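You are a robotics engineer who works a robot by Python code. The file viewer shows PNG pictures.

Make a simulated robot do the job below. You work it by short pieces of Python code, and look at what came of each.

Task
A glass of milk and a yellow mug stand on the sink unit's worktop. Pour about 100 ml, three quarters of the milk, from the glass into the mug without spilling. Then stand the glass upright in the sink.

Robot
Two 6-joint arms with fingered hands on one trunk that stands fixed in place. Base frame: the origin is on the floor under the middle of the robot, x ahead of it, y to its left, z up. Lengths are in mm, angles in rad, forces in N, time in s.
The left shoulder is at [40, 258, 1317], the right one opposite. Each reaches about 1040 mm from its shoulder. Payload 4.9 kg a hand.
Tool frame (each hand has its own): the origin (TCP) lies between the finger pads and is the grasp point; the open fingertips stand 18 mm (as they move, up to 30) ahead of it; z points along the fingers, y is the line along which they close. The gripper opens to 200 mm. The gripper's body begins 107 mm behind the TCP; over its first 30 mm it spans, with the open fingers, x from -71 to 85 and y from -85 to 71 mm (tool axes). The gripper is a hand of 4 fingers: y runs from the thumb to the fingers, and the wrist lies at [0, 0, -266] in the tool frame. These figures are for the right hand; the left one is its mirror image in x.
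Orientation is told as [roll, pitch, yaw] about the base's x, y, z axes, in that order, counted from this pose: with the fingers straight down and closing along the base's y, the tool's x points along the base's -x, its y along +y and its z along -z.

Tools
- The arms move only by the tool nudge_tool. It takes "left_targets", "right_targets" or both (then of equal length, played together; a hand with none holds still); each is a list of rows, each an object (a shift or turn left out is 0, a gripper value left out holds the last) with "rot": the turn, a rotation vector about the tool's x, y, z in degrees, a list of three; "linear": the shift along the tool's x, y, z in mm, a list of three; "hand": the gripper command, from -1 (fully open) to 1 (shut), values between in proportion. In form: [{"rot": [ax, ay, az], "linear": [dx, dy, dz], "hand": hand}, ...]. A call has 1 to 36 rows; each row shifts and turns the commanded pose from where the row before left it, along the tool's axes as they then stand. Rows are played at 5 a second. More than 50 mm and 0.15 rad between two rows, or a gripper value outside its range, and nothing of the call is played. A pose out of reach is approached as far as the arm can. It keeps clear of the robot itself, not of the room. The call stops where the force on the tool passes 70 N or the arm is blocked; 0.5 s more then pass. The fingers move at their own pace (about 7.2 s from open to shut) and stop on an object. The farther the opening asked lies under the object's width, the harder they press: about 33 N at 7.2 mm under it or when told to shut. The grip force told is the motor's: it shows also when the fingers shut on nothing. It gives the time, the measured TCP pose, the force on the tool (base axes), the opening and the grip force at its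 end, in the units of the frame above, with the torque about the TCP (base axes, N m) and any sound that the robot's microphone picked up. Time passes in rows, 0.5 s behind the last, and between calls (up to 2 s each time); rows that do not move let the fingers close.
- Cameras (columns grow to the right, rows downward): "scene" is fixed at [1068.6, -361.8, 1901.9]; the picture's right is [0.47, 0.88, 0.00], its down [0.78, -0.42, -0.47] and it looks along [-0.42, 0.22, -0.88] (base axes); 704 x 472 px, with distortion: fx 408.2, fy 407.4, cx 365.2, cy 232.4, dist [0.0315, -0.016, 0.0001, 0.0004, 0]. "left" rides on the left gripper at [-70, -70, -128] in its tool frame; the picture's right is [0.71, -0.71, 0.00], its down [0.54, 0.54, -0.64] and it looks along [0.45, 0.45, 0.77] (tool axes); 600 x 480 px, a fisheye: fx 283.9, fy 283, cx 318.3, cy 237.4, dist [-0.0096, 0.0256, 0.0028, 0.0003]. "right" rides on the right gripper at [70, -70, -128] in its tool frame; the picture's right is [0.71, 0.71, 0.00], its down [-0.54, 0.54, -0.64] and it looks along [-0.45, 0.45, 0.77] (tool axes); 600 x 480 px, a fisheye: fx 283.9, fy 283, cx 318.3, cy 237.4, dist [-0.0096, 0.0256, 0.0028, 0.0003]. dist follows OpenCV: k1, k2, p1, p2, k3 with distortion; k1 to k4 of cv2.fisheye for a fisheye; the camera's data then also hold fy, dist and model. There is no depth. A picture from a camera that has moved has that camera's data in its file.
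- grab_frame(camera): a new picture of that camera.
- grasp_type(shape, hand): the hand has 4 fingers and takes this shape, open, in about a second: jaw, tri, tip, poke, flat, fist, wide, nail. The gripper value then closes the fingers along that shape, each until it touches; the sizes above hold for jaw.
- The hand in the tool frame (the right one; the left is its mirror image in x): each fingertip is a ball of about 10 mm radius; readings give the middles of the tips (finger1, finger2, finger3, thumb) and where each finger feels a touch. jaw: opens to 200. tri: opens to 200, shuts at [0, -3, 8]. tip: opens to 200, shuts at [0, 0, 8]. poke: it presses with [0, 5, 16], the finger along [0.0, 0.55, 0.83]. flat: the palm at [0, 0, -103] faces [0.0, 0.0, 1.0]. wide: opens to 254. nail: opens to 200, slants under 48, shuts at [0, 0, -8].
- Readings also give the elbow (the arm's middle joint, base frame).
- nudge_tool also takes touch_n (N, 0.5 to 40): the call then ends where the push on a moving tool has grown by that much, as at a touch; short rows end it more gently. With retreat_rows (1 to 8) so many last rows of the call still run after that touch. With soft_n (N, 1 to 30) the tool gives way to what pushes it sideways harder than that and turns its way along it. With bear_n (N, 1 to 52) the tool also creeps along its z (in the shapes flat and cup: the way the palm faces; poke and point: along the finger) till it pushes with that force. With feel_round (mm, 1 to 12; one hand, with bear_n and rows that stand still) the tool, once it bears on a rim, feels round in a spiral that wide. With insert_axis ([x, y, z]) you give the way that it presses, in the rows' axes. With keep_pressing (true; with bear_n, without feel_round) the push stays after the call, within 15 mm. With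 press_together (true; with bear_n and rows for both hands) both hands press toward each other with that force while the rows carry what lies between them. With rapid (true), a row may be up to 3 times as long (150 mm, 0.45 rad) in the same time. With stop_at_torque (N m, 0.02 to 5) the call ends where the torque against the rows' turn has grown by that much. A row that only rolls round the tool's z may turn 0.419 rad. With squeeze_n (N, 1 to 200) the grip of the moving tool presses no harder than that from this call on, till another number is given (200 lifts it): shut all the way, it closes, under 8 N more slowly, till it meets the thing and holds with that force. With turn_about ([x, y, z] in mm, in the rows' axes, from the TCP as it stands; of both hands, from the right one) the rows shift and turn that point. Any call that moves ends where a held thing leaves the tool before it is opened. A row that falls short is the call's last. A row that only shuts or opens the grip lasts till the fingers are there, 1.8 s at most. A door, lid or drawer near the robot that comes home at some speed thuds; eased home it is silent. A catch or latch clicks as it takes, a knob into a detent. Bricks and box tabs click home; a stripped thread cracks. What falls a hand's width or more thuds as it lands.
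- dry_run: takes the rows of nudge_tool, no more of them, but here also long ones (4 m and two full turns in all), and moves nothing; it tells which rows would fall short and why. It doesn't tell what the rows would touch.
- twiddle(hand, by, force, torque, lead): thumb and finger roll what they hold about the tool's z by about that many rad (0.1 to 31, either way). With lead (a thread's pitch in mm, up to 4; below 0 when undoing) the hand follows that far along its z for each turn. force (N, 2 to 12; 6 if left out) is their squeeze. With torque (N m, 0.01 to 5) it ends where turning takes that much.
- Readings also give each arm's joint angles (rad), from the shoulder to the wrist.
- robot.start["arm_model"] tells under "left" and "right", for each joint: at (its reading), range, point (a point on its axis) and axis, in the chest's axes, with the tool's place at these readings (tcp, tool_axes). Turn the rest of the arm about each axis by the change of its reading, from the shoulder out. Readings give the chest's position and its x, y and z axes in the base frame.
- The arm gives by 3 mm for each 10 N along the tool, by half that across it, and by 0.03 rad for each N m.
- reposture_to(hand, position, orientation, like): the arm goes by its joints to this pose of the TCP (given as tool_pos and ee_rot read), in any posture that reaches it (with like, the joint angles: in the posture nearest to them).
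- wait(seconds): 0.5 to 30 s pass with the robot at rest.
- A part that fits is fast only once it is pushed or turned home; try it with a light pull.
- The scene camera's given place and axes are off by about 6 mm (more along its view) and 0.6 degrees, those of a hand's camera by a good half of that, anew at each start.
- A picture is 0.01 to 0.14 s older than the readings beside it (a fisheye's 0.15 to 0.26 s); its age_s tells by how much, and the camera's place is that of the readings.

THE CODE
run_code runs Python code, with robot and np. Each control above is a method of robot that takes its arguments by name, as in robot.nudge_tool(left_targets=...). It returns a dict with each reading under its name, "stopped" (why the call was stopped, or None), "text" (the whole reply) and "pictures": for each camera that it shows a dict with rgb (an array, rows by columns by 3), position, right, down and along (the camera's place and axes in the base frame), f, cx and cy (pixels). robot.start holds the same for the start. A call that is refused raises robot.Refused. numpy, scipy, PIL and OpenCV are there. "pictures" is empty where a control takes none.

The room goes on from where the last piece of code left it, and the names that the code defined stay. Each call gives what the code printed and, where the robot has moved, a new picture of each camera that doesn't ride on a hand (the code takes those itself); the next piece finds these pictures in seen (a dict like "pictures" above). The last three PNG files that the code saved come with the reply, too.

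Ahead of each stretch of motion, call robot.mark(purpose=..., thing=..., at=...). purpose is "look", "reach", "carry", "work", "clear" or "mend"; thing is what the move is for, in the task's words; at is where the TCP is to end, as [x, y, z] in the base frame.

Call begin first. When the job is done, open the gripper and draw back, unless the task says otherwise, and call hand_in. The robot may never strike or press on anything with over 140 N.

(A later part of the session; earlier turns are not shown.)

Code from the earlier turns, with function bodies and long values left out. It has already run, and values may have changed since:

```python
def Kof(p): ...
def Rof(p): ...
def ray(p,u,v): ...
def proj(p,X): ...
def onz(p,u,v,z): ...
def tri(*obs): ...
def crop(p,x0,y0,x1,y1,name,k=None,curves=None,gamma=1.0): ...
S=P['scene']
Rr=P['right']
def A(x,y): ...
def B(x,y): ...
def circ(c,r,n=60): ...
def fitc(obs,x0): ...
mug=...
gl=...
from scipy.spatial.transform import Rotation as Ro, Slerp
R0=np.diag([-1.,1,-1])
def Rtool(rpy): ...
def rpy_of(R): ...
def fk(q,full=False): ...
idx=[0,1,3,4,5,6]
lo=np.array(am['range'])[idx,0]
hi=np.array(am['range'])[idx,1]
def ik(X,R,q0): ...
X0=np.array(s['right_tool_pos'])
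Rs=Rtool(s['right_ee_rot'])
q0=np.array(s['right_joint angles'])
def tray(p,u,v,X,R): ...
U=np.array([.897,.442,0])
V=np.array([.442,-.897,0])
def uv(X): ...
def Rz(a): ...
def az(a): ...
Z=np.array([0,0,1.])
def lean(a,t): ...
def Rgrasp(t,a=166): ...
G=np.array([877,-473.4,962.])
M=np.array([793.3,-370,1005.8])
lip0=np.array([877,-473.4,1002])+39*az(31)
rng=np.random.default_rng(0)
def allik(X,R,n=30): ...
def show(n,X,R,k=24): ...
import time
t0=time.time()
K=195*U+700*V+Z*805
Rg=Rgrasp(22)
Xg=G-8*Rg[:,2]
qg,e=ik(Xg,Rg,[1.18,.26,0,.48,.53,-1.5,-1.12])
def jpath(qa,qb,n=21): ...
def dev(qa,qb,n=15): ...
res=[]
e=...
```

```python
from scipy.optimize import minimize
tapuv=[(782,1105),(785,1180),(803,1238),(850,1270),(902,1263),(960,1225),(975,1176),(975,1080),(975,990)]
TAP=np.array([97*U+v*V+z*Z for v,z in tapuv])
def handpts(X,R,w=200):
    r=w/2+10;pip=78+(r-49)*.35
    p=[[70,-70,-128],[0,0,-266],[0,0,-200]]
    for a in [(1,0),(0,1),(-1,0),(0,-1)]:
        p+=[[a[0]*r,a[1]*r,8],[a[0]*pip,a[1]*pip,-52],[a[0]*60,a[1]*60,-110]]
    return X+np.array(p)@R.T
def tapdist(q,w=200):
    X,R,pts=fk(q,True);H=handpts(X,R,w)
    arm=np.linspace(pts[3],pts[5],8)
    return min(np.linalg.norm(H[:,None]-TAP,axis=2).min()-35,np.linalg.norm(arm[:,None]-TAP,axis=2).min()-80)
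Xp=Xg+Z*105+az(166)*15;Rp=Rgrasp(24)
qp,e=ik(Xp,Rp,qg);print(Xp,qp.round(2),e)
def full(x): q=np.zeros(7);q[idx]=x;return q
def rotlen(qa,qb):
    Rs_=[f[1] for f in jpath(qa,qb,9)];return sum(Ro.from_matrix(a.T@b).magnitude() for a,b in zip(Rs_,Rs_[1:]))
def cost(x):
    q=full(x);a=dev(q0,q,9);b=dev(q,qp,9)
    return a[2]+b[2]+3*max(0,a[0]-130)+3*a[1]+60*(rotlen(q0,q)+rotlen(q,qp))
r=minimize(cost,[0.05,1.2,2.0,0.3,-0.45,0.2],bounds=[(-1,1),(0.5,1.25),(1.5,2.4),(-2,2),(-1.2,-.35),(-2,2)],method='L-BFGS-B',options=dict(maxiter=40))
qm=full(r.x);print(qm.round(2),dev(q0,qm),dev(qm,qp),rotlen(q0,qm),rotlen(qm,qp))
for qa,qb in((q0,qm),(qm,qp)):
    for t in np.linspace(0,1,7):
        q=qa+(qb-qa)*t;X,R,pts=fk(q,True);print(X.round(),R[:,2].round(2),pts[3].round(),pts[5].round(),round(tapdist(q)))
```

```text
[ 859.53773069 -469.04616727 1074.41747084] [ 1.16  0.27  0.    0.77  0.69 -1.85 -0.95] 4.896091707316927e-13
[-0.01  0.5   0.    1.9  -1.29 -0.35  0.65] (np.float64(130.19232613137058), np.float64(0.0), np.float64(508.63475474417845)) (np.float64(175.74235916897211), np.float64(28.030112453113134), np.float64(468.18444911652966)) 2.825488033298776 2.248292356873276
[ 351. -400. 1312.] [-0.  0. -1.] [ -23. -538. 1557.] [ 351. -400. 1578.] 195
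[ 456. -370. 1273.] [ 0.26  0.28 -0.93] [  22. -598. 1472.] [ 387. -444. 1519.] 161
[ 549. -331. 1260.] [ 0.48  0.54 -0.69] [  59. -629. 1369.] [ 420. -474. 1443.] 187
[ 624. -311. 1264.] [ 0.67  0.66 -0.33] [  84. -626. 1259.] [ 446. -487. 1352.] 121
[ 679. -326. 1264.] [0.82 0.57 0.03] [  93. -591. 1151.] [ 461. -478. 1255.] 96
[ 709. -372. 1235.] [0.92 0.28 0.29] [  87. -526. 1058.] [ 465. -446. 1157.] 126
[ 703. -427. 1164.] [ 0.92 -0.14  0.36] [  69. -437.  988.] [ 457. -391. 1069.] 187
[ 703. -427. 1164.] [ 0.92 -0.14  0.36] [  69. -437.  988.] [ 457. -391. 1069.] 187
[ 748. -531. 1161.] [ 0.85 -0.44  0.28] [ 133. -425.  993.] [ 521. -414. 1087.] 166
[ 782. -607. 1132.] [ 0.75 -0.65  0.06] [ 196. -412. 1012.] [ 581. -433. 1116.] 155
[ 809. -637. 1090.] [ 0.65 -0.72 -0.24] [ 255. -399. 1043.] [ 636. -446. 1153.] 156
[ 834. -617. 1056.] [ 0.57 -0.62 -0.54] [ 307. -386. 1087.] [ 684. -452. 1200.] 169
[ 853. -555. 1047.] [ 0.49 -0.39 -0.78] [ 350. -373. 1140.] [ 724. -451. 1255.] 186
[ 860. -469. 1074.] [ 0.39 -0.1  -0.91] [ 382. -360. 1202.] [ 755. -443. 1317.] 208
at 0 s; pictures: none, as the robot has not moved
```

```python
res=[]
for x in (600,640,680):
  for y in (-440,-400,-360,-320):
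    for z in (1170,1210,1250):
      for t in (55,65,75,85):
       for a in (175,190,205):
        R=Rgrasp(t,a);q,e=ik(np.array([x,y,z]),R,[.1,1,0,2.1,.8,-.9,-.3])
        if e<.5 and q[1]<1.25 and q[5]<-.4 and fk(q,True)[2][3][2]>1090: res.append((np.round(dev(q0,q)),x,y,z,t,a,q.round(2)))
res.sort(key=lambda r:r[0][0])
for r in res[:25]:
    q=r[-1];print(r,round(min(tapdist(q0+(q-q0)*t) for t in np.linspace(0,1,11))),fk(q,True)[2][3].round())
```

```text
(array([188.,   0., 575.]), 680, -400, 1170, 85, 190, array([-0.13,  1.21,  0.  ,  2.1 ,  0.16, -0.41, -0.33])) 122 [  55. -607. 1181.]
(array([194.,   0., 590.]), 640, -320, 1250, 85, 190, array([ 0.01,  1.16,  0.  ,  2.35,  0.47, -0.78, -0.41])) 189 [  74. -600. 1167.]
(array([195.,   0., 591.]), 640, -320, 1210, 85, 190, array([-0.06,  1.06,  0.  ,  2.33,  0.37, -0.73, -0.48])) 180 [  61. -584. 1132.]
(array([198.,   0., 600.]), 640, -320, 1170, 85, 190, array([-0.12,  0.93,  0.  ,  2.3 ,  0.31, -0.66, -0.6 ])) 171 [  45. -557. 1090.]
(array([207.,   0., 584.]), 600, -360, 1210, 85, 175, array([-0.18,  1.24,  0.  ,  2.47,  0.16, -1.12,  0.07])) 190 [  50. -611. 1190.]
(array([212.,   0., 646.]), 680, -360, 1170, 85, 190, array([-0.04,  0.94,  0.  ,  2.15,  0.46, -0.57, -0.77])) 139 [  63. -560. 1094.]
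(array([212.,   0., 641.]), 680, -360, 1210, 85, 190, array([ 0.02,  1.02,  0.  ,  2.18,  0.52, -0.63, -0.7 ])) 149 [  76. -576. 1121.]
(array([213.,   0., 645.]), 680, -360, 1250, 85, 190, array([ 0.09,  1.09,  0.  ,  2.2 ,  0.61, -0.69, -0.66])) 158 [  88. -589. 1147.]
(array([215.,   0., 602.]), 600, -360, 1170, 85, 175, array([-0.24,  1.01,  0.  ,  2.43,  0.05, -1.01, -0.13])) 188 [  24. -574. 1115.]
(array([216.,   0., 611.]), 640, -400, 1170, 85, 175, array([-0.17,  1.08,  0.  ,  2.29,  0.07, -0.89, -0.12])) 167 [  42. -587. 1137.]
(array([222.,   0., 649.]), 680, -440, 1170, 85, 175, array([-0.07,  1.03,  0.  ,  2.14,  0.15, -0.76, -0.29])) 137 [  59. -578. 1122.]
(array([223.,   0., 645.]), 680, -440, 1210, 85, 175, array([-0.03,  1.14,  0.  ,  2.17,  0.25, -0.82, -0.23])) 144 [  67. -597. 1159.]
(array([224.,   0., 647.]), 680, -440, 1250, 85, 175, array([ 0.03,  1.23,  0.  ,  2.19,  0.36, -0.87, -0.2 ])) 151 [  76. -610. 1192.]
(array([227.,   0., 674.]), 640, -320, 1170, 75, 190, array([-0.01,  0.97,  0.  ,  2.31,  0.68, -0.92, -0.7 ])) 176 [  70. -566. 1104.]
(array([227.,   0., 708.]), 680, -320, 1250, 85, 205, array([ 0.13,  1.07,  0.  ,  2.11,  1.19, -0.53, -1.3 ])) 135 [  95. -586. 1142.]
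(array([228.,   0., 677.]), 640, -320, 1210, 75, 190, array([ 0.07,  1.04,  0.  ,  2.33,  0.78, -0.99, -0.64])) 184 [  85. -580. 1129.]
(array([229.,   0., 716.]), 680, -320, 1210, 85, 205, array([ 0.06,  1.01,  0.  ,  2.09,  1.17, -0.48, -1.4 ])) 127 [  84. -574. 1119.]
(array([231.,   0., 693.]), 640, -320, 1250, 75, 190, array([ 0.18,  1.06,  0.  ,  2.33,  0.9 , -1.08, -0.63])) 187 [ 104. -584. 1142.]
(array([233.,   0., 646.]), 600, -360, 1170, 75, 175, array([-0.13,  1.12,  0.  ,  2.45,  0.43, -1.19, -0.16])) 195 [  51. -594. 1150.]
(array([234.,   0., 738.]), 680, -320, 1170, 85, 205, array([ 0.01,  0.94,  0.  ,  2.06,  1.19, -0.44, -1.53])) 121 [  74. -560. 1096.]
(array([238.,   0., 667.]), 640, -400, 1170, 75, 175, array([-0.07,  1.16,  0.  ,  2.31,  0.46, -1.05, -0.24])) 178 [  62. -600. 1165.]
(array([242.,   0., 728.]), 680, -360, 1170, 75, 190, array([ 0.07,  0.96,  0.  ,  2.16,  0.8 , -0.85, -0.87])) 147 [  87. -564. 1104.]
(array([245.,   0., 732.]), 680, -360, 1210, 75, 190, array([ 0.15,  1.  ,  0.  ,  2.18,  0.88, -0.92, -0.83])) 154 [ 102. -572. 1121.]
(array([249.,   0., 722.]), 680, -440, 1170, 75, 175, array([ 0.03,  1.07,  0.  ,  2.15,  0.54, -0.96, -0.46])) 141 [  77. -586. 1137.]
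(array([250.,   0., 748.]), 680, -360, 1250, 75, 190, array([ 0.24,  1.02,  0.  ,  2.18,  0.98, -1.02, -0.81])) 157 [ 118. -576. 1134.]
at 0 s; pictures: none, as the robot has not moved
```

```python
qm=np.array([-0.07,1.18,0,2.14,-0.1,-0.42,-0.05])
Xm,Rm=fk(qm);print(Xm.round(),Rm.round(2),dev(q0,qm),[round(tapdist(q0+(qm-q0)*t)) for t in np.linspace(0,1,11)])
print([f[0].round().tolist() for f in jpath(q0,qm,7)])
def rep(r):
    print({k:r[k] for k in r if k.startswith('right') or k in('stopped','time')})
    extra=[l for l in r['text'].split('\n') if not l.startswith(('left_','right_','chest','time'))]
    if extra:print(extra)
if dev(q0,qm)[0]<190:
    robot.mark(purpose='reach',thing='glass of milk',at=Xg.round().tolist())
    try:
        r=robot.reposture_to(hand='right',position=Xm.tolist(),orientation=rpy_of(Rm).tolist(),like=qm.tolist());rep(r)
        p1=robot.grab_frame(camera='right')['pictures']['right'];crop(p1,0,0,600,480,'a.png',k=2)
    except robot.Refused as ex: print('refused',ex)
```

```text
[ 680. -386. 1239.] [[ 0.07 -0.17  0.98]
 [ 0.06  0.98  0.17]
 [-1.    0.05  0.08]] (np.float64(167.42458225644336), np.float64(0.0), np.float64(529.0896787962529)) [195, 185, 215, 237, 226, 194, 168, 150, 141, 135, 137]
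[[351.0, -400.0, 1312.0], [420.0, -333.0, 1279.0], [482.0, -266.0, 1280.0], [542.0, -232.0, 1307.0], [601.0, -248.0, 1328.0], [653.0, -308.0, 1311.0], [680.0, -386.0, 1239.0]]
{'stopped': None, 'time': 5.5, 'right_tool_pos': [679.9, -386.3, 1238.5], 'right_ee_rot': [2.569, -1.481, -2.395], 'right_wrist_force': [-0.2, -0.2, -0.5], 'right_ft_torque': [-0.01, 0.0, 0.0], 'right_gripper_width': 199.8, 'right_finger_force': 0.0, 'right_shape': 'jaw', 'right_fingertips': [[109.3, 0.1, 7.7], [-0.1, 108.8, 7.9], [-109.3, 0.3, 8.5], [-0.9, -109.9, 8.0]], 'right_joint angles': [-0.431, 1.95, 0.0, 2.14, -0.579, -0.901, 1.29], 'right_elbow': [128.2, -605.4, 1431.8]}
at 6 s; pictures: scene, a.png
```

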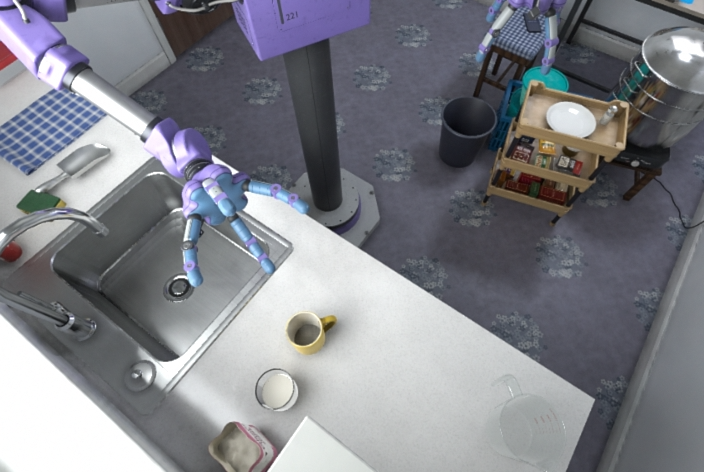

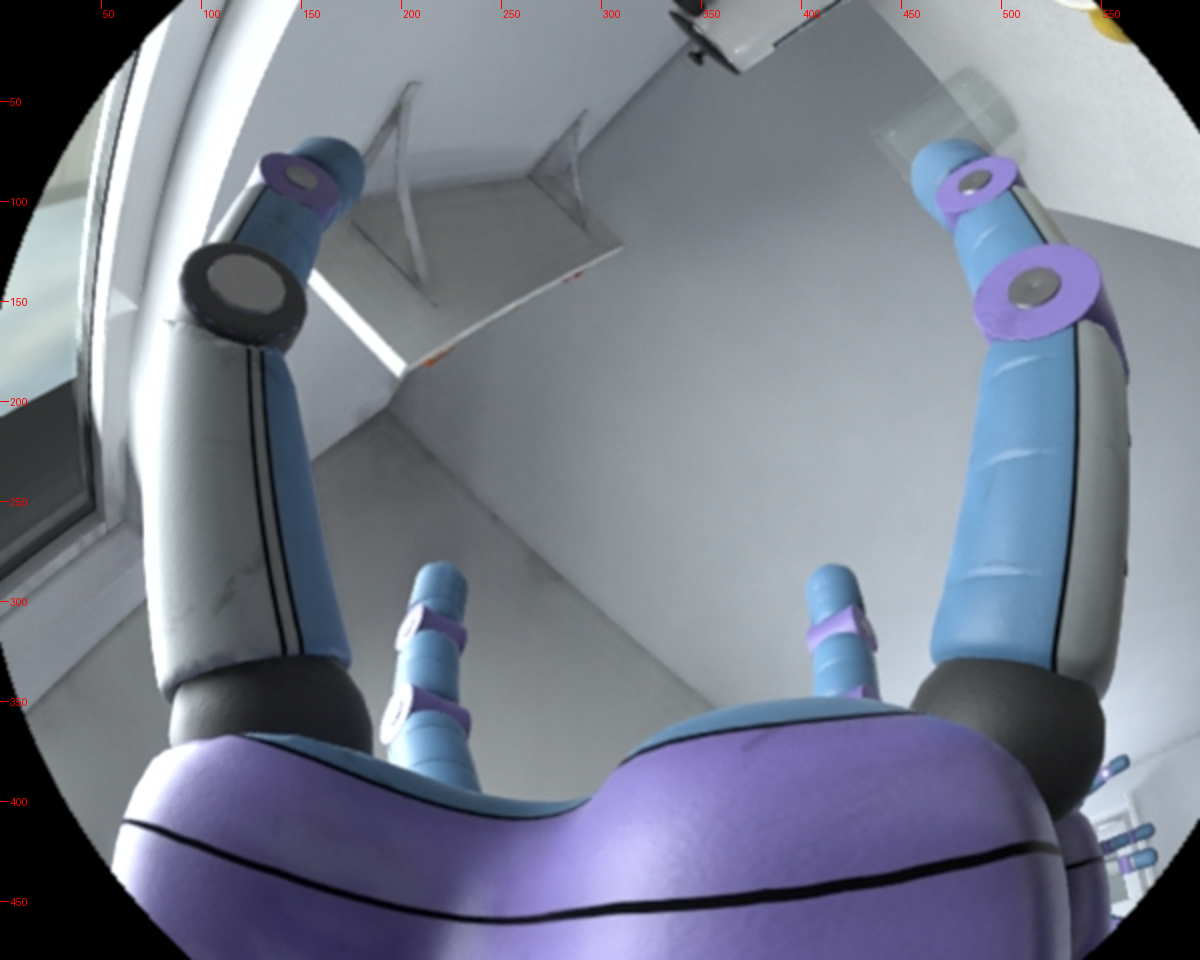

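```python
print('shelf',tri((S,307,416),(p1,201,188)))
q1=np.array(r['right_joint angles']);X1=np.array(r['right_tool_pos']);R1=Rtool(r['right_ee_rot'])
print(fk(q1)[0],X1)
res=[]
for x,y,z in [(760,-420,1200),(780,-400,1200),(800,-440,1180),(800,-400,1180),(830,-455,1150),(850,-465,1120),(760,-380,1180)]:
    for t in (28,40,55,70):
        R=Rgrasp(t,168);q,e=ik(np.array([x,y,z]),R,qg)
        qq,e2=ik(np.array([x,y,z]),R,q1)
        J=jpath(q1,q,11)
        print(x,y,z,t,q.round(2),round(e),round(e2),np.round(dev(q1,q)),round(min(tapdist(q1+(q-q1)*t) for t in np.linspace(0,1,11))),'elb',round(min(f[2][3][2] for f in J)),'low',round(min(handpts(f[0],f[1])[:,2].min() for f in J)))
```

```text
shelf (array([1026.9, -390.3, 1562.8]), [1.1, 1.1])
[ 679.39067202 -385.56305144 1237.28280602] [ 679.9 -386.3 1238.5]
760 -420 1200 28 [ 1.    0.3   0.    1.43  1.2  -2.55 -0.44] 0 78 [414.  48. 985.] -20 elb 1110 low 1073
760 -420 1200 40 [ 0.85  0.34  0.    1.64  1.02 -2.26 -0.6 ] 0 56 [355.  30. 832.] -3 elb 1090 low 1081
760 -420 1200 55 [ 0.65  0.4   0.    1.83  0.8  -1.86 -0.75] 0 35 [282.  14. 652.] 46 elb 1061 low 1087
760 -420 1200 70 [ 0.46  0.44  0.    1.94  0.54 -1.43 -0.84] 0 23 [214.   7. 489.] 81 elb 1028 low 1085
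780 -400 1200 28 [ 1.04  0.24  0.    1.36  1.09 -2.49 -0.5 ] 0 99 [ 426.   53. 1034.] -15 elb 1109 low 1067
780 -400 1200 40 [ 0.89  0.27  0.    1.58  0.92 -2.22 -0.65] 0 78 [368.  35. 880.] -6 elb 1085 low 1075
780 -400 1200 55 [ 0.69  0.3   0.    1.78  0.7  -1.84 -0.8 ] 0 57 [297.  20. 701.] 45 elb 1055 low 1082
780 -400 1200 70 [ 0.51  0.33  0.    1.89  0.47 -1.42 -0.9 ] 0 46 [232.  12. 541.] 80 elb 1023 low 1080
800 -440 1180 28 [ 1.06  0.3   0.    1.25  1.   -2.3  -0.66] 0 89 [ 445.   41. 1061.] -15 elb 1119 low 1060
800 -440 1180 40 [ 0.89  0.34  0.    1.47  0.9  -2.07 -0.76] 0 66 [381.  25. 898.] -2 elb 1096 low 1067
800 -440 1180 55 [ 0.69  0.38  0.    1.68  0.72 -1.71 -0.86] 0 45 [305.  11. 714.] 38 elb 1066 low 1069
800 -440 1180 70 [ 0.51  0.42  0.    1.79  0.5  -1.29 -0.93] 0 33 [237.   6. 554.] 77 elb 1034 low 1066
800 -400 1180 28 [ 1.05  0.23  0.    1.29  0.97 -2.35 -0.6 ] 0 109 [ 437.   47. 1068.] -20 elb 1108 low 1052
800 -400 1180 40 [ 0.89  0.25  0.    1.51  0.84 -2.11 -0.72] 0 88 [376.  31. 910.] -5 elb 1083 low 1059
800 -400 1180 55 [ 0.7   0.28  0.    1.71  0.64 -1.75 -0.85] 0 68 [305.  17. 731.] 42 elb 1052 low 1065
800 -400 1180 70 [ 0.52  0.3   0.    1.82  0.41 -1.34 -0.95] 0 57 [242.  10. 574.] 79 elb 1022 low 1061
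830 -455 1150 28 [ 1.09  0.3   0.    1.09  0.87 -2.1  -0.82] 0 98 [ 472.   35. 1128.] -19 elb 1124 low 1038
830 -455 1150 40 [ 0.91  0.33  0.    1.34  0.8  -1.9  -0.87] 0 76 [402.  19. 954.] -2 elb 1098 low 1046
830 -455 1150 55 [ 0.71  0.37  0.    1.55  0.66 -1.56 -0.95] 0 54 [324.   9. 767.] 37 elb 1068 low 1042
830 -455 1150 70 [ 0.53  0.4   0.    1.66  0.46 -1.16 -1.01] 0 43 [256.   4. 610.] 64 elb 1037 low 1039
850 -465 1120 28 [ 1.11  0.29  0.    0.97  0.78 -1.95 -0.92] 0 106 [ 492.   29. 1182.] -16 elb 1126 low 1017
850 -465 1120 40 [ 0.92  0.33  0.    1.24  0.74 -1.77 -0.95] 0 83 [417.  15. 998.] -6 elb 1098 low 1020
850 -465 1120 55 [ 0.71  0.36  0.    1.45  0.61 -1.45 -1.02] 0 63 [337.   7. 807.] 38 elb 1067 low 1016
850 -465 1120 70 [ 0.55  0.38  0.    1.55  0.42 -1.05 -1.07] 0 53 [270.   2. 654.] 47 elb 1037 low 1013
760 -380 1180 28 [ 0.96  0.22  0.    1.48  1.13 -2.55 -0.42] 0 97 [400.  48. 989.] -23 elb 1091 low 1052
760 -380 1180 40 [ 0.81  0.24  0.    1.68  0.92 -2.25 -0.6 ] 0 77 [343.  31. 841.] 9 elb 1069 low 1059
760 -380 1180 55 [ 0.62  0.27  0.    1.86  0.67 -1.86 -0.78] 0 58 [274.  17. 667.] 50 elb 1037 low 1065
760 -380 1180 70 [ 0.44  0.28  0.    1.96  0.41 -1.42 -0.9 ] 0 49 [210.  10. 511.] 86 elb 1004 low 1062
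at 6 s; pictures: none, as the robot has not moved
```

```python
def rows_from(Xa,Ra,poses,hands=None):
    rows=[]
    for i,(X,R) in enumerate(poses):
        row={'linear':(Ra.T@(X-Xa)).tolist(),'rot':np.degrees(Ro.from_matrix(Ra.T@R).as_rotvec()).tolist()}
        if hands is not None: row['hand']=float(hands[i] if np.ndim(hands) else hands)
        rows.append(row);Xa,Ra=X,R
    return rows
def slerp(Ra,Rb,t): return Ra@Ro.from_rotvec(t*Ro.from_matrix(Ra.T@Rb).as_rotvec()).as_matrix()
def line(Xa,Ra,Xb,Rb,n,ease=True):
    ts=np.linspace(0,1,n+1)[1:]
    if ease: ts=ts*ts*(3-2*ts)
    return [(Xa+(Xb-Xa)*t,slerp(Ra,Rb,t)) for t in ts]
d=robot.dry_run(right_targets=rows_from(X1,R1,line(X1,R1,Xp,Rp,10,False)+[(Xg,Rg)]));print(d['text'])
res=[]
for x in (720,750,780):
  for y in (-420,-380,-340):
    for z in (1220,1260,1300):
      for t in (70,80,90):
       for a in (170,185):
        R=Rgrasp(t,a);X=np.array([x,y,z]);q,e=ik(X,R,qg)
        if e<.5 and q[1]<.55:
            J=jpath(q1,q,11)
            res.append((np.round(dev(q1,q)),x,y,z,t,a,q.round(2),round(min(tapdist(q1+(q-q1)*t) for t in np.linspace(0,1,11))),'elb',round(min(f[2][3][2] for f in J))))
res.sort(key=lambda r:r[0][0])
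for r_ in res:
    if r_[0][0]<190 and r_[-1]>1020:print(r_)
```

```text
right hand would fall short: row 6, 7, 8, 9, 10, 11 (row 6: joint 2 at its end (1 is at the shoulder); short by 25.0 mm and 0.122 rad; another posture of the arm reaches the last pose)
right fingertips at the last pose, as now bent (base frame): [[780.0, -449.0, 922.0], [905.0, -368.0, 963.0], [976.0, -499.0, 1004.0], [851.0, -580.0, 963.0]]
(array([137.,   0., 314.]), 750, -420, 1260, 90, 170, array([ 0.33,  0.52,  0.  ,  2.02,  0.27, -0.96, -0.83]), 113, 'elb', 1021)
(array([144.,   0., 332.]), 750, -420, 1300, 90, 170, array([ 0.42,  0.53,  0.  ,  2.03,  0.35, -1.06, -0.84]), 112, 'elb', 1035)
(array([146.,   0., 376.]), 750, -340, 1300, 90, 185, array([ 0.42,  0.5 ,  0.  ,  2.04,  0.63, -0.98, -1.09]), 117, 'elb', 1028)
(array([163.,  32., 382.]), 780, -380, 1220, 90, 185, array([ 0.32,  0.54,  0.  ,  1.88,  0.62, -0.69, -1.24]), 94, 'elb', 1022)
(array([165.,   8., 378.]), 750, -420, 1220, 80, 170, array([ 0.36,  0.52,  0.  ,  2.01,  0.44, -1.16, -0.85]), 99, 'elb', 1023)
(array([170.,   0., 393.]), 750, -420, 1260, 80, 170, array([ 0.44,  0.53,  0.  ,  2.01,  0.51, -1.26, -0.84]), 98, 'elb', 1037)
(array([170.,  15., 435.]), 750, -340, 1260, 80, 185, array([ 0.44,  0.48,  0.  ,  2.03,  0.74, -1.2 , -1.06]), 104, 'elb', 1030)
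(array([170.,   0., 437.]), 780, -340, 1300, 90, 185, array([ 0.48,  0.42,  0.  ,  1.95,  0.63, -0.96, -1.19]), 109, 'elb', 1029)
(array([171.,   0., 391.]), 780, -420, 1300, 90, 170, array([ 0.48,  0.45,  0.  ,  1.93,  0.33, -1.02, -0.94]), 107, 'elb', 1034)
(array([177.,  23., 454.]), 720, -340, 1220, 70, 185, array([ 0.41,  0.53,  0.  ,  2.09,  0.87, -1.43, -0.95]), 96, 'elb', 1033)
(array([179.,   0., 417.]), 750, -420, 1300, 80, 170, array([ 0.53,  0.52,  0.  ,  2.01,  0.57, -1.36, -0.84]), 99, 'elb', 1053)
(array([181.,   0., 398.]), 720, -380, 1300, 80, 170, array([ 0.49,  0.41,  0.  ,  2.13,  0.52, -1.48, -0.82]), 106, 'elb', 1030)
(array([184.,   0., 459.]), 750, -340, 1300, 80, 185, array([ 0.53,  0.48,  0.  ,  2.03,  0.8 , -1.31, -1.03]), 102, 'elb', 1046)
at 6 s; pictures: scene
```

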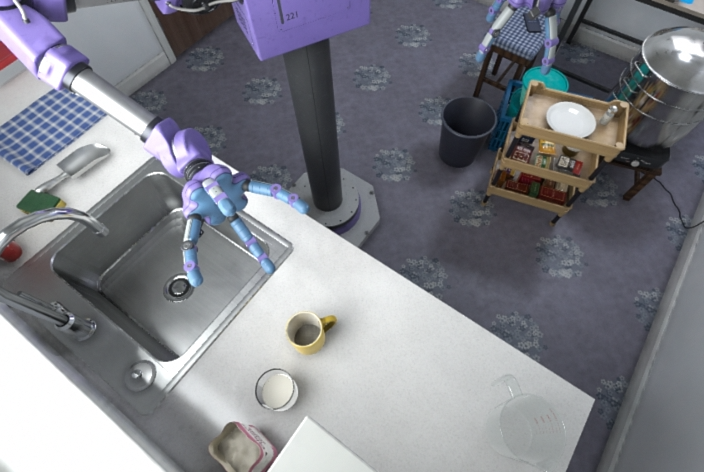

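```python
X2=np.array([760,-420,1268.]);R2=Rgrasp(85,172);q2,e=ik(X2,R2,qg);show('x2',X2,R2)
print(dev(q1,q2),min(tapdist(q1+(q2-q1)*t) for t in np.linspace(0,1,21)))
robot.mark(purpose='reach',thing='glass of milk',at=Xg.round().tolist())
try:
    r=robot.reposture_to(hand='right',position=X2.tolist(),orientation=rpy_of(R2).tolist(),like=q2.tolist());rep(r)
except robot.Refused as ex: print('refused',ex)
```

```text
x2 best 0.0 
     [ 0.41  0.54  0.    1.99  0.45 -1.09 -0.89] [ 198. -451. 1036.]
(np.float64(160.75720985560858), np.float64(0.0), np.float64(367.5442556352434)) 104.30936376286525
refused it found no way there; nothing moved
at 6 s; pictures: scene
```

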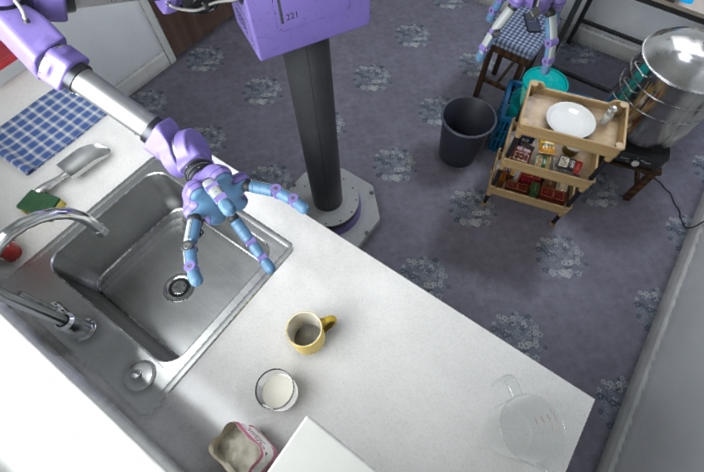

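```python
def stats(qa,qb,n=31):
    J=jpath(qa,qb,n);Xs=np.array([f[0] for f in J]);ts=np.linspace(0,1,n)
    d2=np.linalg.norm(Xs-(Xs[0]+np.outer(ts,Xs[-1]-Xs[0])),axis=1).max()
    ro=max(Ro.from_matrix(slerp(J[0][1],J[-1][1],t).T@f[1]).magnitude() for t,f in zip(ts,J))
    low=[handpts(f[0],f[1])[:,2].min() for f in J]
    return np.round(dev(qa,qb,n)),round(d2),round(ro,2),round(min(low[0],low[-1])-min(low))
print('accepted',stats(q0,q1));print('not taken',stats(q0,qm));print('refused',stats(q1,q2))
for X,R in ((X2,R2),(Xp,Rp),(np.array([760,-420,1350.]),Rgrasp(85,172))):
    print(robot.dry_run(right_targets=rows_from(X1,R1,line(X1,R1,X,R,6,False)))['text'])
```

```text
accepted (array([ 96.,   7., 434.]), 129, 0.54, 0)
not taken (array([167.,   0., 530.]), 169, 1.03, 0)
refused (array([161.,   0., 368.]), 164, 0.43, 0)
right hand would fall short: row 6 (row 6: joint 2 at its end (1 is at the shoulder); short by 6.0 mm and 0.017 rad; another posture of the arm reaches the last pose)
right fingertips at the last pose, as now bent (base frame): [[759.0, -420.0, 1159.0], [783.0, -313.0, 1268.0], [777.0, -423.0, 1377.0], [752.0, -530.0, 1268.0]]
right hand would fall short: row 4, 5, 6 (row 4: joint 2 at its end (1 is at the shoulder); short by 42.0 mm and 0.209 rad; another posture of the arm reaches the last pose)
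right fingertips at the last pose, as now bent (base frame): [[767.0, -446.0, 1023.0], [890.0, -364.0, 1068.0], [960.0, -495.0, 1113.0], [836.0, -577.0, 1068.0]]
right hand would fall short: row 6 (row 6: joint 2 at its end (1 is at the shoulder); short by 11.0 mm and 0.035 rad; another posture of the arm reaches the last pose)
right fingertips at the last pose, as now bent (base frame): [[759.0, -420.0, 1241.0], [783.0, -313.0, 1350.0], [777.0, -423.0, 1459.0], [752.0, -530.0, 1350.0]]
at 6 s; pictures: scene
```

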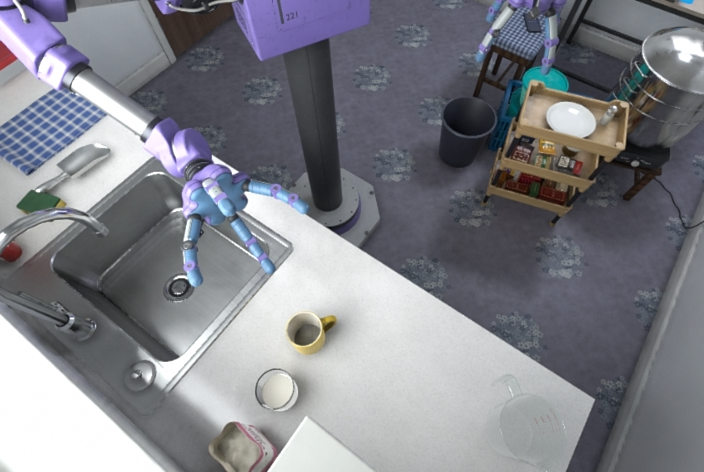

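```python
def mk(lim,q2max):
    def cost(x):
        q=full(x);a=dev(q1,q,9);X,R,pts=fk(q,True)
        return a[2]+np.linalg.norm(X-Xp)+8*max(0,a[0]-lim)+3*a[1]+150*(rotlen(q1,q)+Ro.from_matrix(R.T@Rp).magnitude())+8*max(0,1045-pts[3][2])
    r_=minimize(cost,[0.35,q2max,2.1,0.3,-0.95,-.7],bounds=[(-1,1),(0.3,q2max),(1.5,2.4),(-2,2),(-2,-.6),(-2,2)],method='Powell',options=dict(maxiter=8))
    q=full(r_.x);X,R,pts=fk(q,True)
    print(lim,q2max,q.round(2),X.round(),R[:,2].round(2),stats(q1,q),pts[3].round(),round(min(tapdist(q1+(q-q1)*t) for t in np.linspace(0,1,11))),round(r_.fun))
    return q
C={}
for q2max in (.52,.8,1.0):
    for lim in (70,95,125): C[lim,q2max]=mk(lim,q2max)
```

```text
70 0.52 [ 0.49  0.52  0.    2.24  0.16 -1.64 -0.49] [ 642. -487. 1374.] [ 0.82 -0.57  0.02] (array([ 70.,   0., 298.]), 126, 0.44, 0) [ 220. -444. 1045.] 114 1037
95 0.52 [ 0.49  0.52  0.    2.2   0.23 -1.49 -0.56] [ 675. -459. 1370.] [ 0.9  -0.44  0.02] (array([ 95.,   0., 300.]), 131, 0.42, 0) [ 220. -444. 1045.] 119 994
125 0.52 [ 0.49  0.52  0.    2.01  0.25 -1.24 -0.67] [ 741. -469. 1323.] [ 0.93 -0.36 -0.02] (array([127.,   0., 351.]), 154, 0.42, 0) [ 220. -444. 1045.] 108 955
70 0.8 [-0.11  0.8   0.    2.12 -0.31 -0.6  -0.19] [ 674. -422. 1166.] [ 0.99 -0.1   0.1 ] (array([ 49.,   0., 146.]), 56, 0.1, 0) [  43. -526. 1054.] 125 592
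95 0.8 [-0.11  0.8   0.    2.12 -0.35 -0.6  -0.12] [ 672. -423. 1172.] [ 0.99 -0.1   0.12] (array([ 46.,   0., 138.]), 53, 0.09, 0) [  43. -526. 1054.] 126 591
125 0.8 [-0.11  0.8   0.    2.12 -0.35 -0.6  -0.12] [ 672. -423. 1172.] [ 0.99 -0.1   0.12] (array([ 46.,   0., 138.]), 53, 0.09, 0) [  43. -526. 1054.] 126 591
70 1.0 [-0.12  1.    0.    2.13 -0.18 -0.6  -0.11] [ 676. -426. 1180.] [ 1.   -0.03  0.05] (array([ 39.,   0., 124.]), 48, 0.11, 0) [  47. -572. 1111.] 126 562
95 1.0 [-0.12  1.    0.    2.13 -0.18 -0.6  -0.12] [ 676. -426. 1180.] [ 1.   -0.03  0.05] (array([ 39.,   0., 125.]), 48, 0.11, 0) [  47. -572. 1111.] 126 562
125 1.0 [-0.12  1.    0.    2.13 -0.18 -0.6  -0.11] [ 676. -426. 1179.] [ 1.   -0.03  0.05] (array([ 39.,   0., 125.]), 48, 0.11, 0) [  47. -572. 1111.] 126 562
at 6 s; pictures: none, as the robot has not moved
```

```python
X2=np.array([692,-420,1205.]);R2=Rgrasp(89,178);q2,e=ik(X2,R2,[0,1,0,2.1,.1,-.8,-.35])
print(q2.round(2),e,stats(q1,q2),min(tapdist(q1+(q2-q1)*t) for t in np.linspace(0,1,21)),fk(q2,True)[2][3])
if e<.5 and dev(q1,q2)[0]<95:
  robot.mark(purpose='reach',thing='glass of milk',at=Xg.round().tolist())
  try:
    r=robot.reposture_to(hand='right',position=X2.tolist(),orientation=rpy_of(R2).tolist(),like=q2.tolist());rep(r)
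  except robot.Refused as ex: print('refused',ex)
```

```text
[ 0.01  0.95  0.    2.14  0.18 -0.71 -0.44] 9.802520700767852e-14 (array([ 58.,   3., 160.]), 71, 0.18, 3) 127.7095435475612 [  73.9944062  -561.59495759 1098.48045745]
{'stopped': None, 'time': 6.8, 'right_tool_pos': [691.6, -419.4, 1204.8], 'right_ee_rot': [0.092, -1.552, -0.122], 'right_wrist_force': [-0.3, 0.7, -0.2], 'right_ft_torque': [-0.02, 0.0, 0.01], 'right_gripper_width': 199.8, 'right_finger_force': 0.0, 'right_shape': 'jaw', 'right_fingertips': [[109.3, 0.1, 7.7], [-0.1, 108.8, 7.9], [-109.3, 0.3, 8.5], [-0.9, -109.9, 8.0]], 'right_joint angles': [-0.545, 2.183, 0.0, 2.135, -0.187, -1.138, 1.302], 'right_elbow': [178.6, -565.7, 1480.4]}
at 7 s; pictures: scene
```

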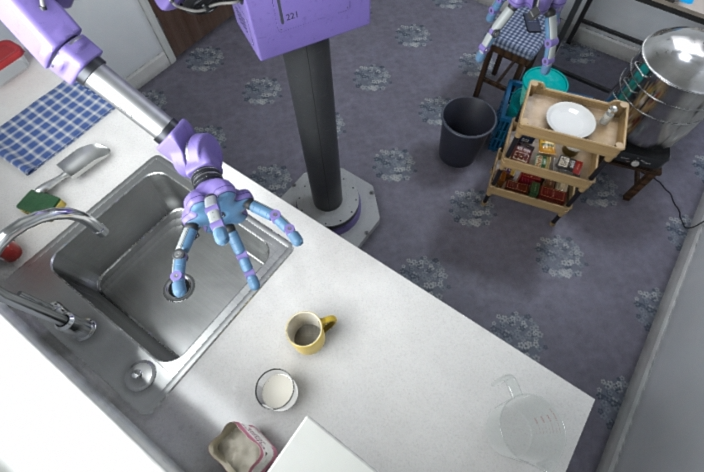

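```python
print(r['text'])
q1=np.array(r['right_joint angles']);X1=np.array(r['right_tool_pos']);R1=Rtool(r['right_ee_rot'])
def mk(lim,q2max,ez=1030):
    def cost(x):
        q=full(x);a=dev(q1,q,9);X,R,pts=fk(q,True)
        return a[2]+np.linalg.norm(X-Xp)+8*max(0,a[0]-lim)+3*a[1]+150*(rotlen(q1,q)+Ro.from_matrix(R.T@Rp).magnitude())+8*max(0,ez-pts[3][2])
    r_=minimize(cost,[0.42,q2max,2.1,0.3,-1.1,-.7],bounds=[(-1,1),(0.3,q2max),(1.5,2.4),(-2,2),(-2,-.6),(-2,2)],method='Nelder-Mead',options=dict(maxiter=500))
    q=full(r_.x);X,R,pts=fk(q,True)
    print(lim,q2max,q.round(2),X.round(),R[:,2].round(2),stats(q1,q),pts[3].round(),round(min(tapdist(q1+(q-q1)*t) for t in np.linspace(0,1,11))),round(r_.fun))
    return q
C={}
for lim in (70,95,125,145): C[lim]=mk(lim,.53)
```

```text
time: 6.8
left_tool_pos: [443.8, 405.7, 1200.7]
left_ee_rot: [0.0, 0.002, 0.0]
left_wrist_force: [0.3, 0.4, -0.4]
left_ft_torque: [0.03, 0.01, -0.03]
left_gripper_width: 199.9
left_finger_force: 0.0
left_shape: jaw
left_fingertips: [[-109.9, 0.3, 7.6], [0.0, 109.9, 8.3], [110.3, -0.4, 7.8], [0.0, -110.4, 7.8]]
left_joint angles: [-0.024, 2.395, 0.0, 2.054, -1.223, 1.419, -1.63]
left_elbow: [78.4, 512.1, 1588.0]
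right_tool_pos: [691.6, -419.4, 1204.8]
right_ee_rot: [0.092, -1.552, -0.122]
right_wrist_force: [-0.3, 0.7, -0.2]
right_ft_torque: [-0.02, 0.0, 0.01]
right_gripper_width: 199.8
right_finger_force: 0.0
right_shape: jaw
right_fingertips: [[109.3, 0.1, 7.7], [-0.1, 108.8, 7.9], [-109.3, 0.3, 8.5], [-0.9, -109.9, 8.0]]
right_joint angles: [-0.545, 2.183, 0.0, 2.135, -0.187, -1.138, 1.302]
right_elbow: [178.6, -565.7, 1480.4]
chest position: [-0.7, -0.3, 1315.6]
chest axes: [[1.0, 0.0, 0.0001], [0.0, 1.0, 0.0001], [-0.0001, -0.0001, 1.0]]
70 0.53 [-0.01  0.53  0.    2.4  -0.08 -1.23 -0.51] [ 610. -411. 1231.] [ 0.92 -0.38  0.03] (array([ 70.,   0., 176.]), 71, 0.12, 0) [  69. -447.  993.] 120 1007
95 0.53 [ 0.39  0.53  0.    2.4   0.3  -1.27 -0.75] [ 631. -355. 1408.] [ 0.97 -0.17  0.19] (array([ 97.,   0., 311.]), 106, 0.25, 0) [ 192. -447. 1030.] 123 1017
125 0.53 [ 0.39  0.53  0.    1.94 -0.01 -0.99 -0.66] [ 752. -494. 1288.] [ 0.92 -0.39  0.08] (array([127.,   0., 328.]), 145, 0.26, 0) [ 192. -447. 1030.] 82 848
145 0.53 [ 0.39  0.53  0.    1.84 -0.01 -0.8  -0.76] [ 781. -493. 1265.] [ 0.94 -0.32  0.1 ] (array([146.,   0., 359.]), 157, 0.26, 0) [ 192. -447. 1030.] 81 840
at 7 s; pictures: none, as the robot has not moved
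```

```python
res=[]
for x in (660,690,720,750,780):
  for y in (-470,-440,-410,-380):
    for z in (1220,1260,1300):
      for t in (85,95):
       for a in (158,166,174):
        R=Rgrasp(t,a);X=np.array([x,y,z],float);W=X-266*R[:,2]
        if W[2]<1230: continue
        q,e=ik(X,R,[.35,.5,0,2,.2,-1.1,-.7])
        if e<.5 and q[1]<.53 and fk(q,True)[2][3][2]>1012:
            a_=dev(q1,q)
            if a_[0]<150: res.append((round(a_[0]),round(a_[2]+np.linalg.norm(X-Xp)),x,y,z,t,a,q,round(min(tapdist(q1+(q-q1)*t) for t in np.linspace(0,1,11))),round(fk(q,True)[2][3][2])))
res.sort(key=lambda r:r[1]);front=[];b=1e9
for r_ in res:
    if r_[0]<b-3 and r_[8]>85: front.append(r_);b=r_[0]
for f in front: print(f[:7],f[7].round(2),f[8:])
robot.mark(purpose='reach',thing='glass of milk',at=Xg.round().tolist())
for f in front:
    X2=np.array(f[2:5],float);R2=Rgrasp(f[5],f[6]);q2=f[7]
    try:
        r=robot.reposture_to(hand='right',position=X2.tolist(),orientation=rpy_of(R2).tolist(),like=q2.tolist());rep(r);break
    except robot.Refused as ex: print('refused',f[:7],ex)
```

```text
(140, 524, 750, -440, 1260, 95, 166) [ 0.3   0.51  0.    1.99  0.06 -0.85 -0.75] (92, 1014)
(125, 542, 690, -440, 1260, 85, 158) [ 0.3   0.5   0.    2.18  0.21 -1.34 -0.62] (88, 1013)
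(118, 580, 720, -380, 1300, 95, 174) [ 0.31  0.52  0.    2.14  0.27 -0.94 -0.84] (103, 1017)
refused (140, 524, 750, -440, 1260, 95, 166) it found no way there; nothing moved
refused (125, 542, 690, -440, 1260, 85, 158) it found no way there; nothing moved
refused (118, 580, 720, -380, 1300, 95, 174) it found no way there; nothing moved
at 7 s; pictures: scene
```

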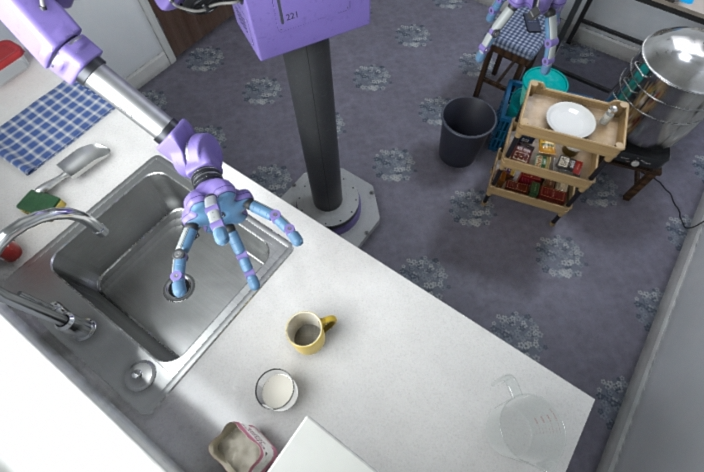

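```python
W1=X1-266*R1[:,2];qq=q1.copy();qq[1]=np.pi/2;pts=fk(qq,True)[2];E=pts[3];Lf=np.linalg.norm(pts[5]-E);print(E,Lf,W1,np.linalg.norm(W1-E))
dn=(W1-E)/np.linalg.norm(W1-E)
for over in (-3,0,2,5,10,20):
    Xb=E+dn*(Lf-over)+266*R1[:,2]
    poses=line(X1,R1,Xb,R1,4,False)+line(Xb,R1,Xp,Rp,14,False)
    t0=time.time();print(over,robot.dry_run(right_targets=rows_from(X1,R1,poses))['text'].split('\n')[0],round(time.time()-t0,1))
```

```text
[  67.37230415 -631.46835337 1298.61676579] 399.22216917478096 [ 425.76613231 -411.42689106 1209.77838544] 429.83326886444
-3 right hand would fall short: row 11, 12, 13, 14, 15, 16, 17, 18 (row 11: joint 2 at its end (1 is at the shoulder); short by 5.0 mm and 0.017 rad; another posture of the arm reaches the last pose) 0.2
0 every row is in reach 0.2
2 right hand would fall short: row 4, 11, 12, 13, 14, 15, 16, 17, 18 (row 4: the arm can't take that pose from this posture; short by 3.0 mm and 0.0 rad; another posture of the arm reaches the last pose) 0.3
5 right hand would fall short: row 4 (row 4: the arm can't take that pose from this posture; short by 6.0 mm and 0.0 rad; another posture of the arm reaches the last pose) 0.2
10 right hand would fall short: row 4 (row 4: the arm can't take that pose from this posture; short by 10.0 mm and 0.0 rad; another posture of the arm reaches the last pose) 0.2
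20 right hand would fall short: row 3, 4 (row 3: the arm can't take that pose from this posture; short by 8.0 mm and 0.0 rad; another posture of the arm reaches the last pose) 0.2
at 7 s; pictures: scene
```

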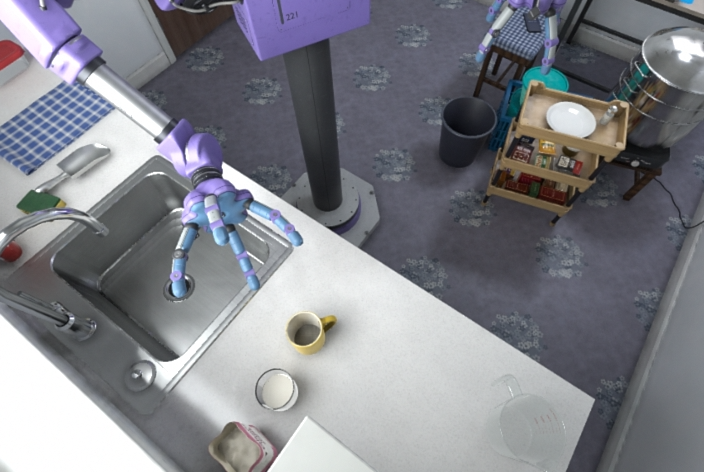

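```python
D0=np.linalg.norm(W1-E)-Lf;print(D0)
def cross_path(over,sub=1,rollamp=1.0):
    # distance of the wrist from the fold, and roll, per row
    dist=np.array([D0,26,17,8,2,-1,-1,1,5,12,22,32.]);w=np.array([0,.1,.4,.7,1,1,1,1,.7,.4,.1,0])
    dist=dist-over*w
    roll=np.array([0,0,0,0,0,1,4,9,13,15,15,14.])*rollamp
    lift=np.array([0,0,0,0,0,0,0,0,0,0,0,0.])
    ts=np.arange(1,(len(dist)-1)*sub+1)/sub;out=[]
    for t in ts:
        f=lambda a:np.interp(t,np.arange(len(a)),a)
        R=R1@Rz(f(roll));out.append((E+dn*(Lf+f(dist))+266*R[:,2],R))
    return out
for amp in (1,.5,0):
  for sub in (1,2):
    o=[]
    for over in (-1,0,1,2,3):
        ps=cross_path(over,sub,amp);ps=ps+line(*ps[-1],Xp,Rp,12,False)
        t=robot.dry_run(right_targets=rows_from(X1,R1,ps))['text'].split('\n')[0]
        o.append('ok' if 'every' in t else 'UP' if str(len(ps))+' (' in t else 'ok*')
    print(amp,sub,o)
```

```text
30.611099689659056
1 1 ['ok', 'ok', 'ok', 'ok*', 'ok']
1 2 ['ok', 'ok', 'ok', 'ok', 'ok']
0.5 1 ['ok', 'ok', 'ok', 'ok*', 'ok']
0.5 2 ['ok', 'ok', 'ok', 'ok', 'ok']
0 1 ['ok', 'ok', 'ok', 'ok*', 'ok']
0 2 ['ok', 'ok', 'ok', 'ok', 'ok']
at 7 s; pictures: scene
```

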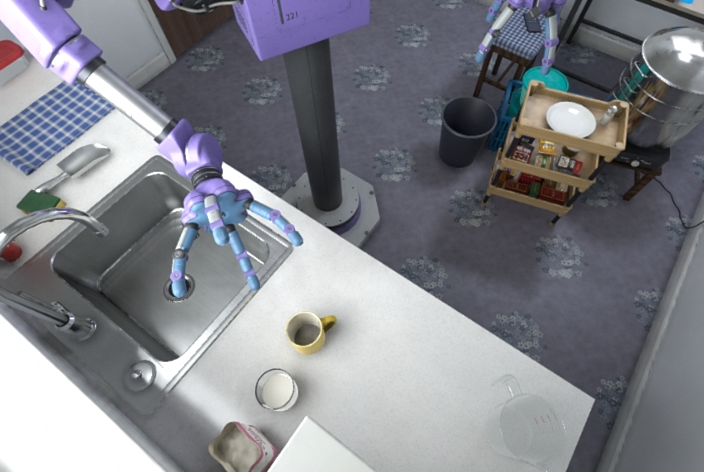

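```python
ps=cross_path(0.5,1,0.7)
Xa,Ra=ps[-1]
ts=np.linspace(0,1,13)[1:];ts=0.45*ts+0.55*np.sin(ts*np.pi/2)**1.5;ts=np.linspace(0,1,13)[1:];ts=(0.5*ts+2*ts**2-1.5*ts**3)
ap=[(Xa+(Xp-Xa)*np.array([t,t,t**1.6]),slerp(Ra,Rp,t)) for t in ts]
q=np.array([0.01,.95,0,2.14,.18,-.71,-.3]);ok=True
for X,R in ap:
    q,e=ik(X,R,q);pts=fk(q,True)[2];low=handpts(X,R,125)[:,2].min()-12
    print(q.round(2),round(e),pts[3].round(),round(low));ok&=(e<1)&(pts[3][2]>1030)&(low>1022)
def state(r): return np.array(r['right_tool_pos']),Rtool(r['right_ee_rot']),np.array(r['right_joint angles'])
if ok:
    robot.mark(purpose='reach',thing='glass of milk',at=Xg.round().tolist())
    r=robot.nudge_tool(right_targets=rows_from(X1,R1,ps,-0.2));rep(r);Xc,Rc=ps[-1]
    if r['right_joint angles'][1]<1.4 and not r['stopped']:
        r=robot.nudge_tool(right_targets=rows_from(Xc,Rc,ap,-0.2));rep(r);Xc,Rc=ap[-1];print(Xc,rpy_of(Rc))
        g=robot.grab_frame(camera='right');p2=g['pictures']['right'];crop(p2,0,0,600,480,'a.png',k=2,curves=[circ(gl[0][:3],gl[0][3]),circ(mug[0][:3],mug[0][3])])
```

```text
[ 0.07  0.91  0.    2.12  0.37 -0.78 -0.42] 0 [  89. -553. 1089.] 1111
[ 0.16  0.85  0.    2.08  0.55 -0.92 -0.57] 0 [ 112. -538. 1077.] 1112
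[ 0.28  0.76  0.    2.02  0.71 -1.11 -0.68] 0 [ 145. -515. 1064.] 1109
[ 0.4   0.66  0.    1.93  0.82 -1.31 -0.75] 0 [ 184. -487. 1057.] 1101
[ 0.52  0.57  0.    1.82  0.88 -1.51 -0.78] 0 [ 224. -458. 1059.] 1091
[ 0.64  0.48  0.    1.68  0.9  -1.68 -0.81] 0 [ 263. -432. 1070.] 1079
[ 0.75  0.42  0.    1.52  0.9  -1.8  -0.82] 0 [ 296. -409. 1089.] 1067
[ 0.86  0.36  0.    1.34  0.87 -1.88 -0.84] 0 [ 325. -391. 1113.] 1054
[ 0.96  0.32  0.    1.16  0.82 -1.9  -0.87] 0 [ 348. -377. 1140.] 1043
[ 1.05  0.3   0.    0.98  0.76 -1.89 -0.91] 0 [ 366. -367. 1168.] 1034
[ 1.13  0.28  0.    0.83  0.71 -1.87 -0.94] 0 [ 377. -362. 1192.] 1028
[ 1.16  0.27  0.    0.77  0.69 -1.85 -0.95] 0 [ 382. -360. 1202.] 1026
{'stopped': None, 'time': 9.5, 'right_tool_pos': [694.2, -417.9, 1205.1], 'right_ee_rot': [1.487, -1.403, -1.522], 'right_wrist_force': [-0.9, 0.8, -0.8], 'right_ft_torque': [0.02, 0.01, -0.02], 'right_gripper_width': 119.3, 'right_finger_force': 0.0, 'right_shape': 'jaw', 'right_fingertips': [[68.6, 0.0, 8.0], [-0.3, 69.8, 8.1], [-68.9, -0.6, 8.1], [0.3, -70.4, 8.0]], 'right_joint angles': [-0.56, 2.224, 0.0, 2.133, -0.164, -1.175, 1.506], 'right_elbow': [189.6, -557.2, 1491.3], "right joints allow a turn about the tool's z of": [3.316, -2.618]}
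["right joints allow a turn about the tool's z of: [3.316, -2.618]"]
at 10 s; pictures: scene
```

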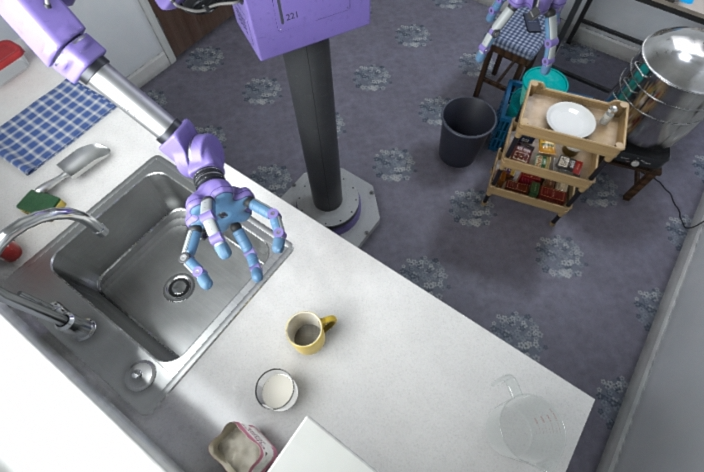

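```python
X1,R1=Xc.copy(),Rc.copy();q1=np.array(r['right_joint angles']);print(X1,state(r)[0])
W1=X1-266*R1[:,2];dn=(W1-E)/np.linalg.norm(W1-E);D0=np.linalg.norm(W1-E)-Lf
def dry(ps,Xa=None,Ra=None):
    return robot.dry_run(right_targets=rows_from(Xc if Xa is None else Xa,Rc if Ra is None else Ra,ps))['text'].split('\n')[0]
for over in (-6,-3,0.5,3):
  ps=cross_path(over,1,0.0)
  for ro in (-200,130):
    Xa,Ra=ps[-1];print(over,ro,dry(ps+[(Xa,Ra@Rz(ro*k/10)) for k in range(1,11)]))
  print(over,'glass',dry(ps+line(*ps[-1],Xp,Rp,12,False)))
g=robot.grab_frame(camera='right');pf=g['pictures']['right'];crop(pf,0,0,600,480,'a.png',k=2)
crop(seen['scene'],130,110,310,300,'b.png')
```

```text
[ 692.75806136 -418.68899023 1204.51294066] [ 694.2 -417.9 1205.1]
-6 -200 every row is in reach
-6 130 right hand would fall short: row 18, 19, 20, 21 (row 18: joint 6 at its end (1 is at the shoulder); short by 1.0 mm and 0.052 rad; another posture of the arm reaches the last pose)
-6 glass right hand would fall short: row 17, 18, 19, 20, 21, 22, 23 (row 17: joint 2 at its end (1 is at the shoulder); short by 18.0 mm and 0.087 rad; another posture of the arm reaches the last pose)
-3 -200 every row is in reach
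-3 130 right hand would fall short: row 18, 19, 20, 21 (row 18: joint 6 at its end (1 is at the shoulder); short by 1.0 mm and 0.052 rad; another posture of the arm reaches the last pose)
-3 glass right hand would fall short: row 17, 18, 19, 20, 21, 22, 23 (row 17: joint 2 at its end (1 is at the shoulder); short by 18.0 mm and 0.087 rad; another posture of the arm reaches the last pose)
0.5 -200 every row is in reach
0.5 130 every row is in reach
0.5 glass every row is in reach
3 -200 every row is in reach
3 130 every row is in reach
3 glass every row is in reach
at 10 s; pictures: scene, a.png, b.png
```

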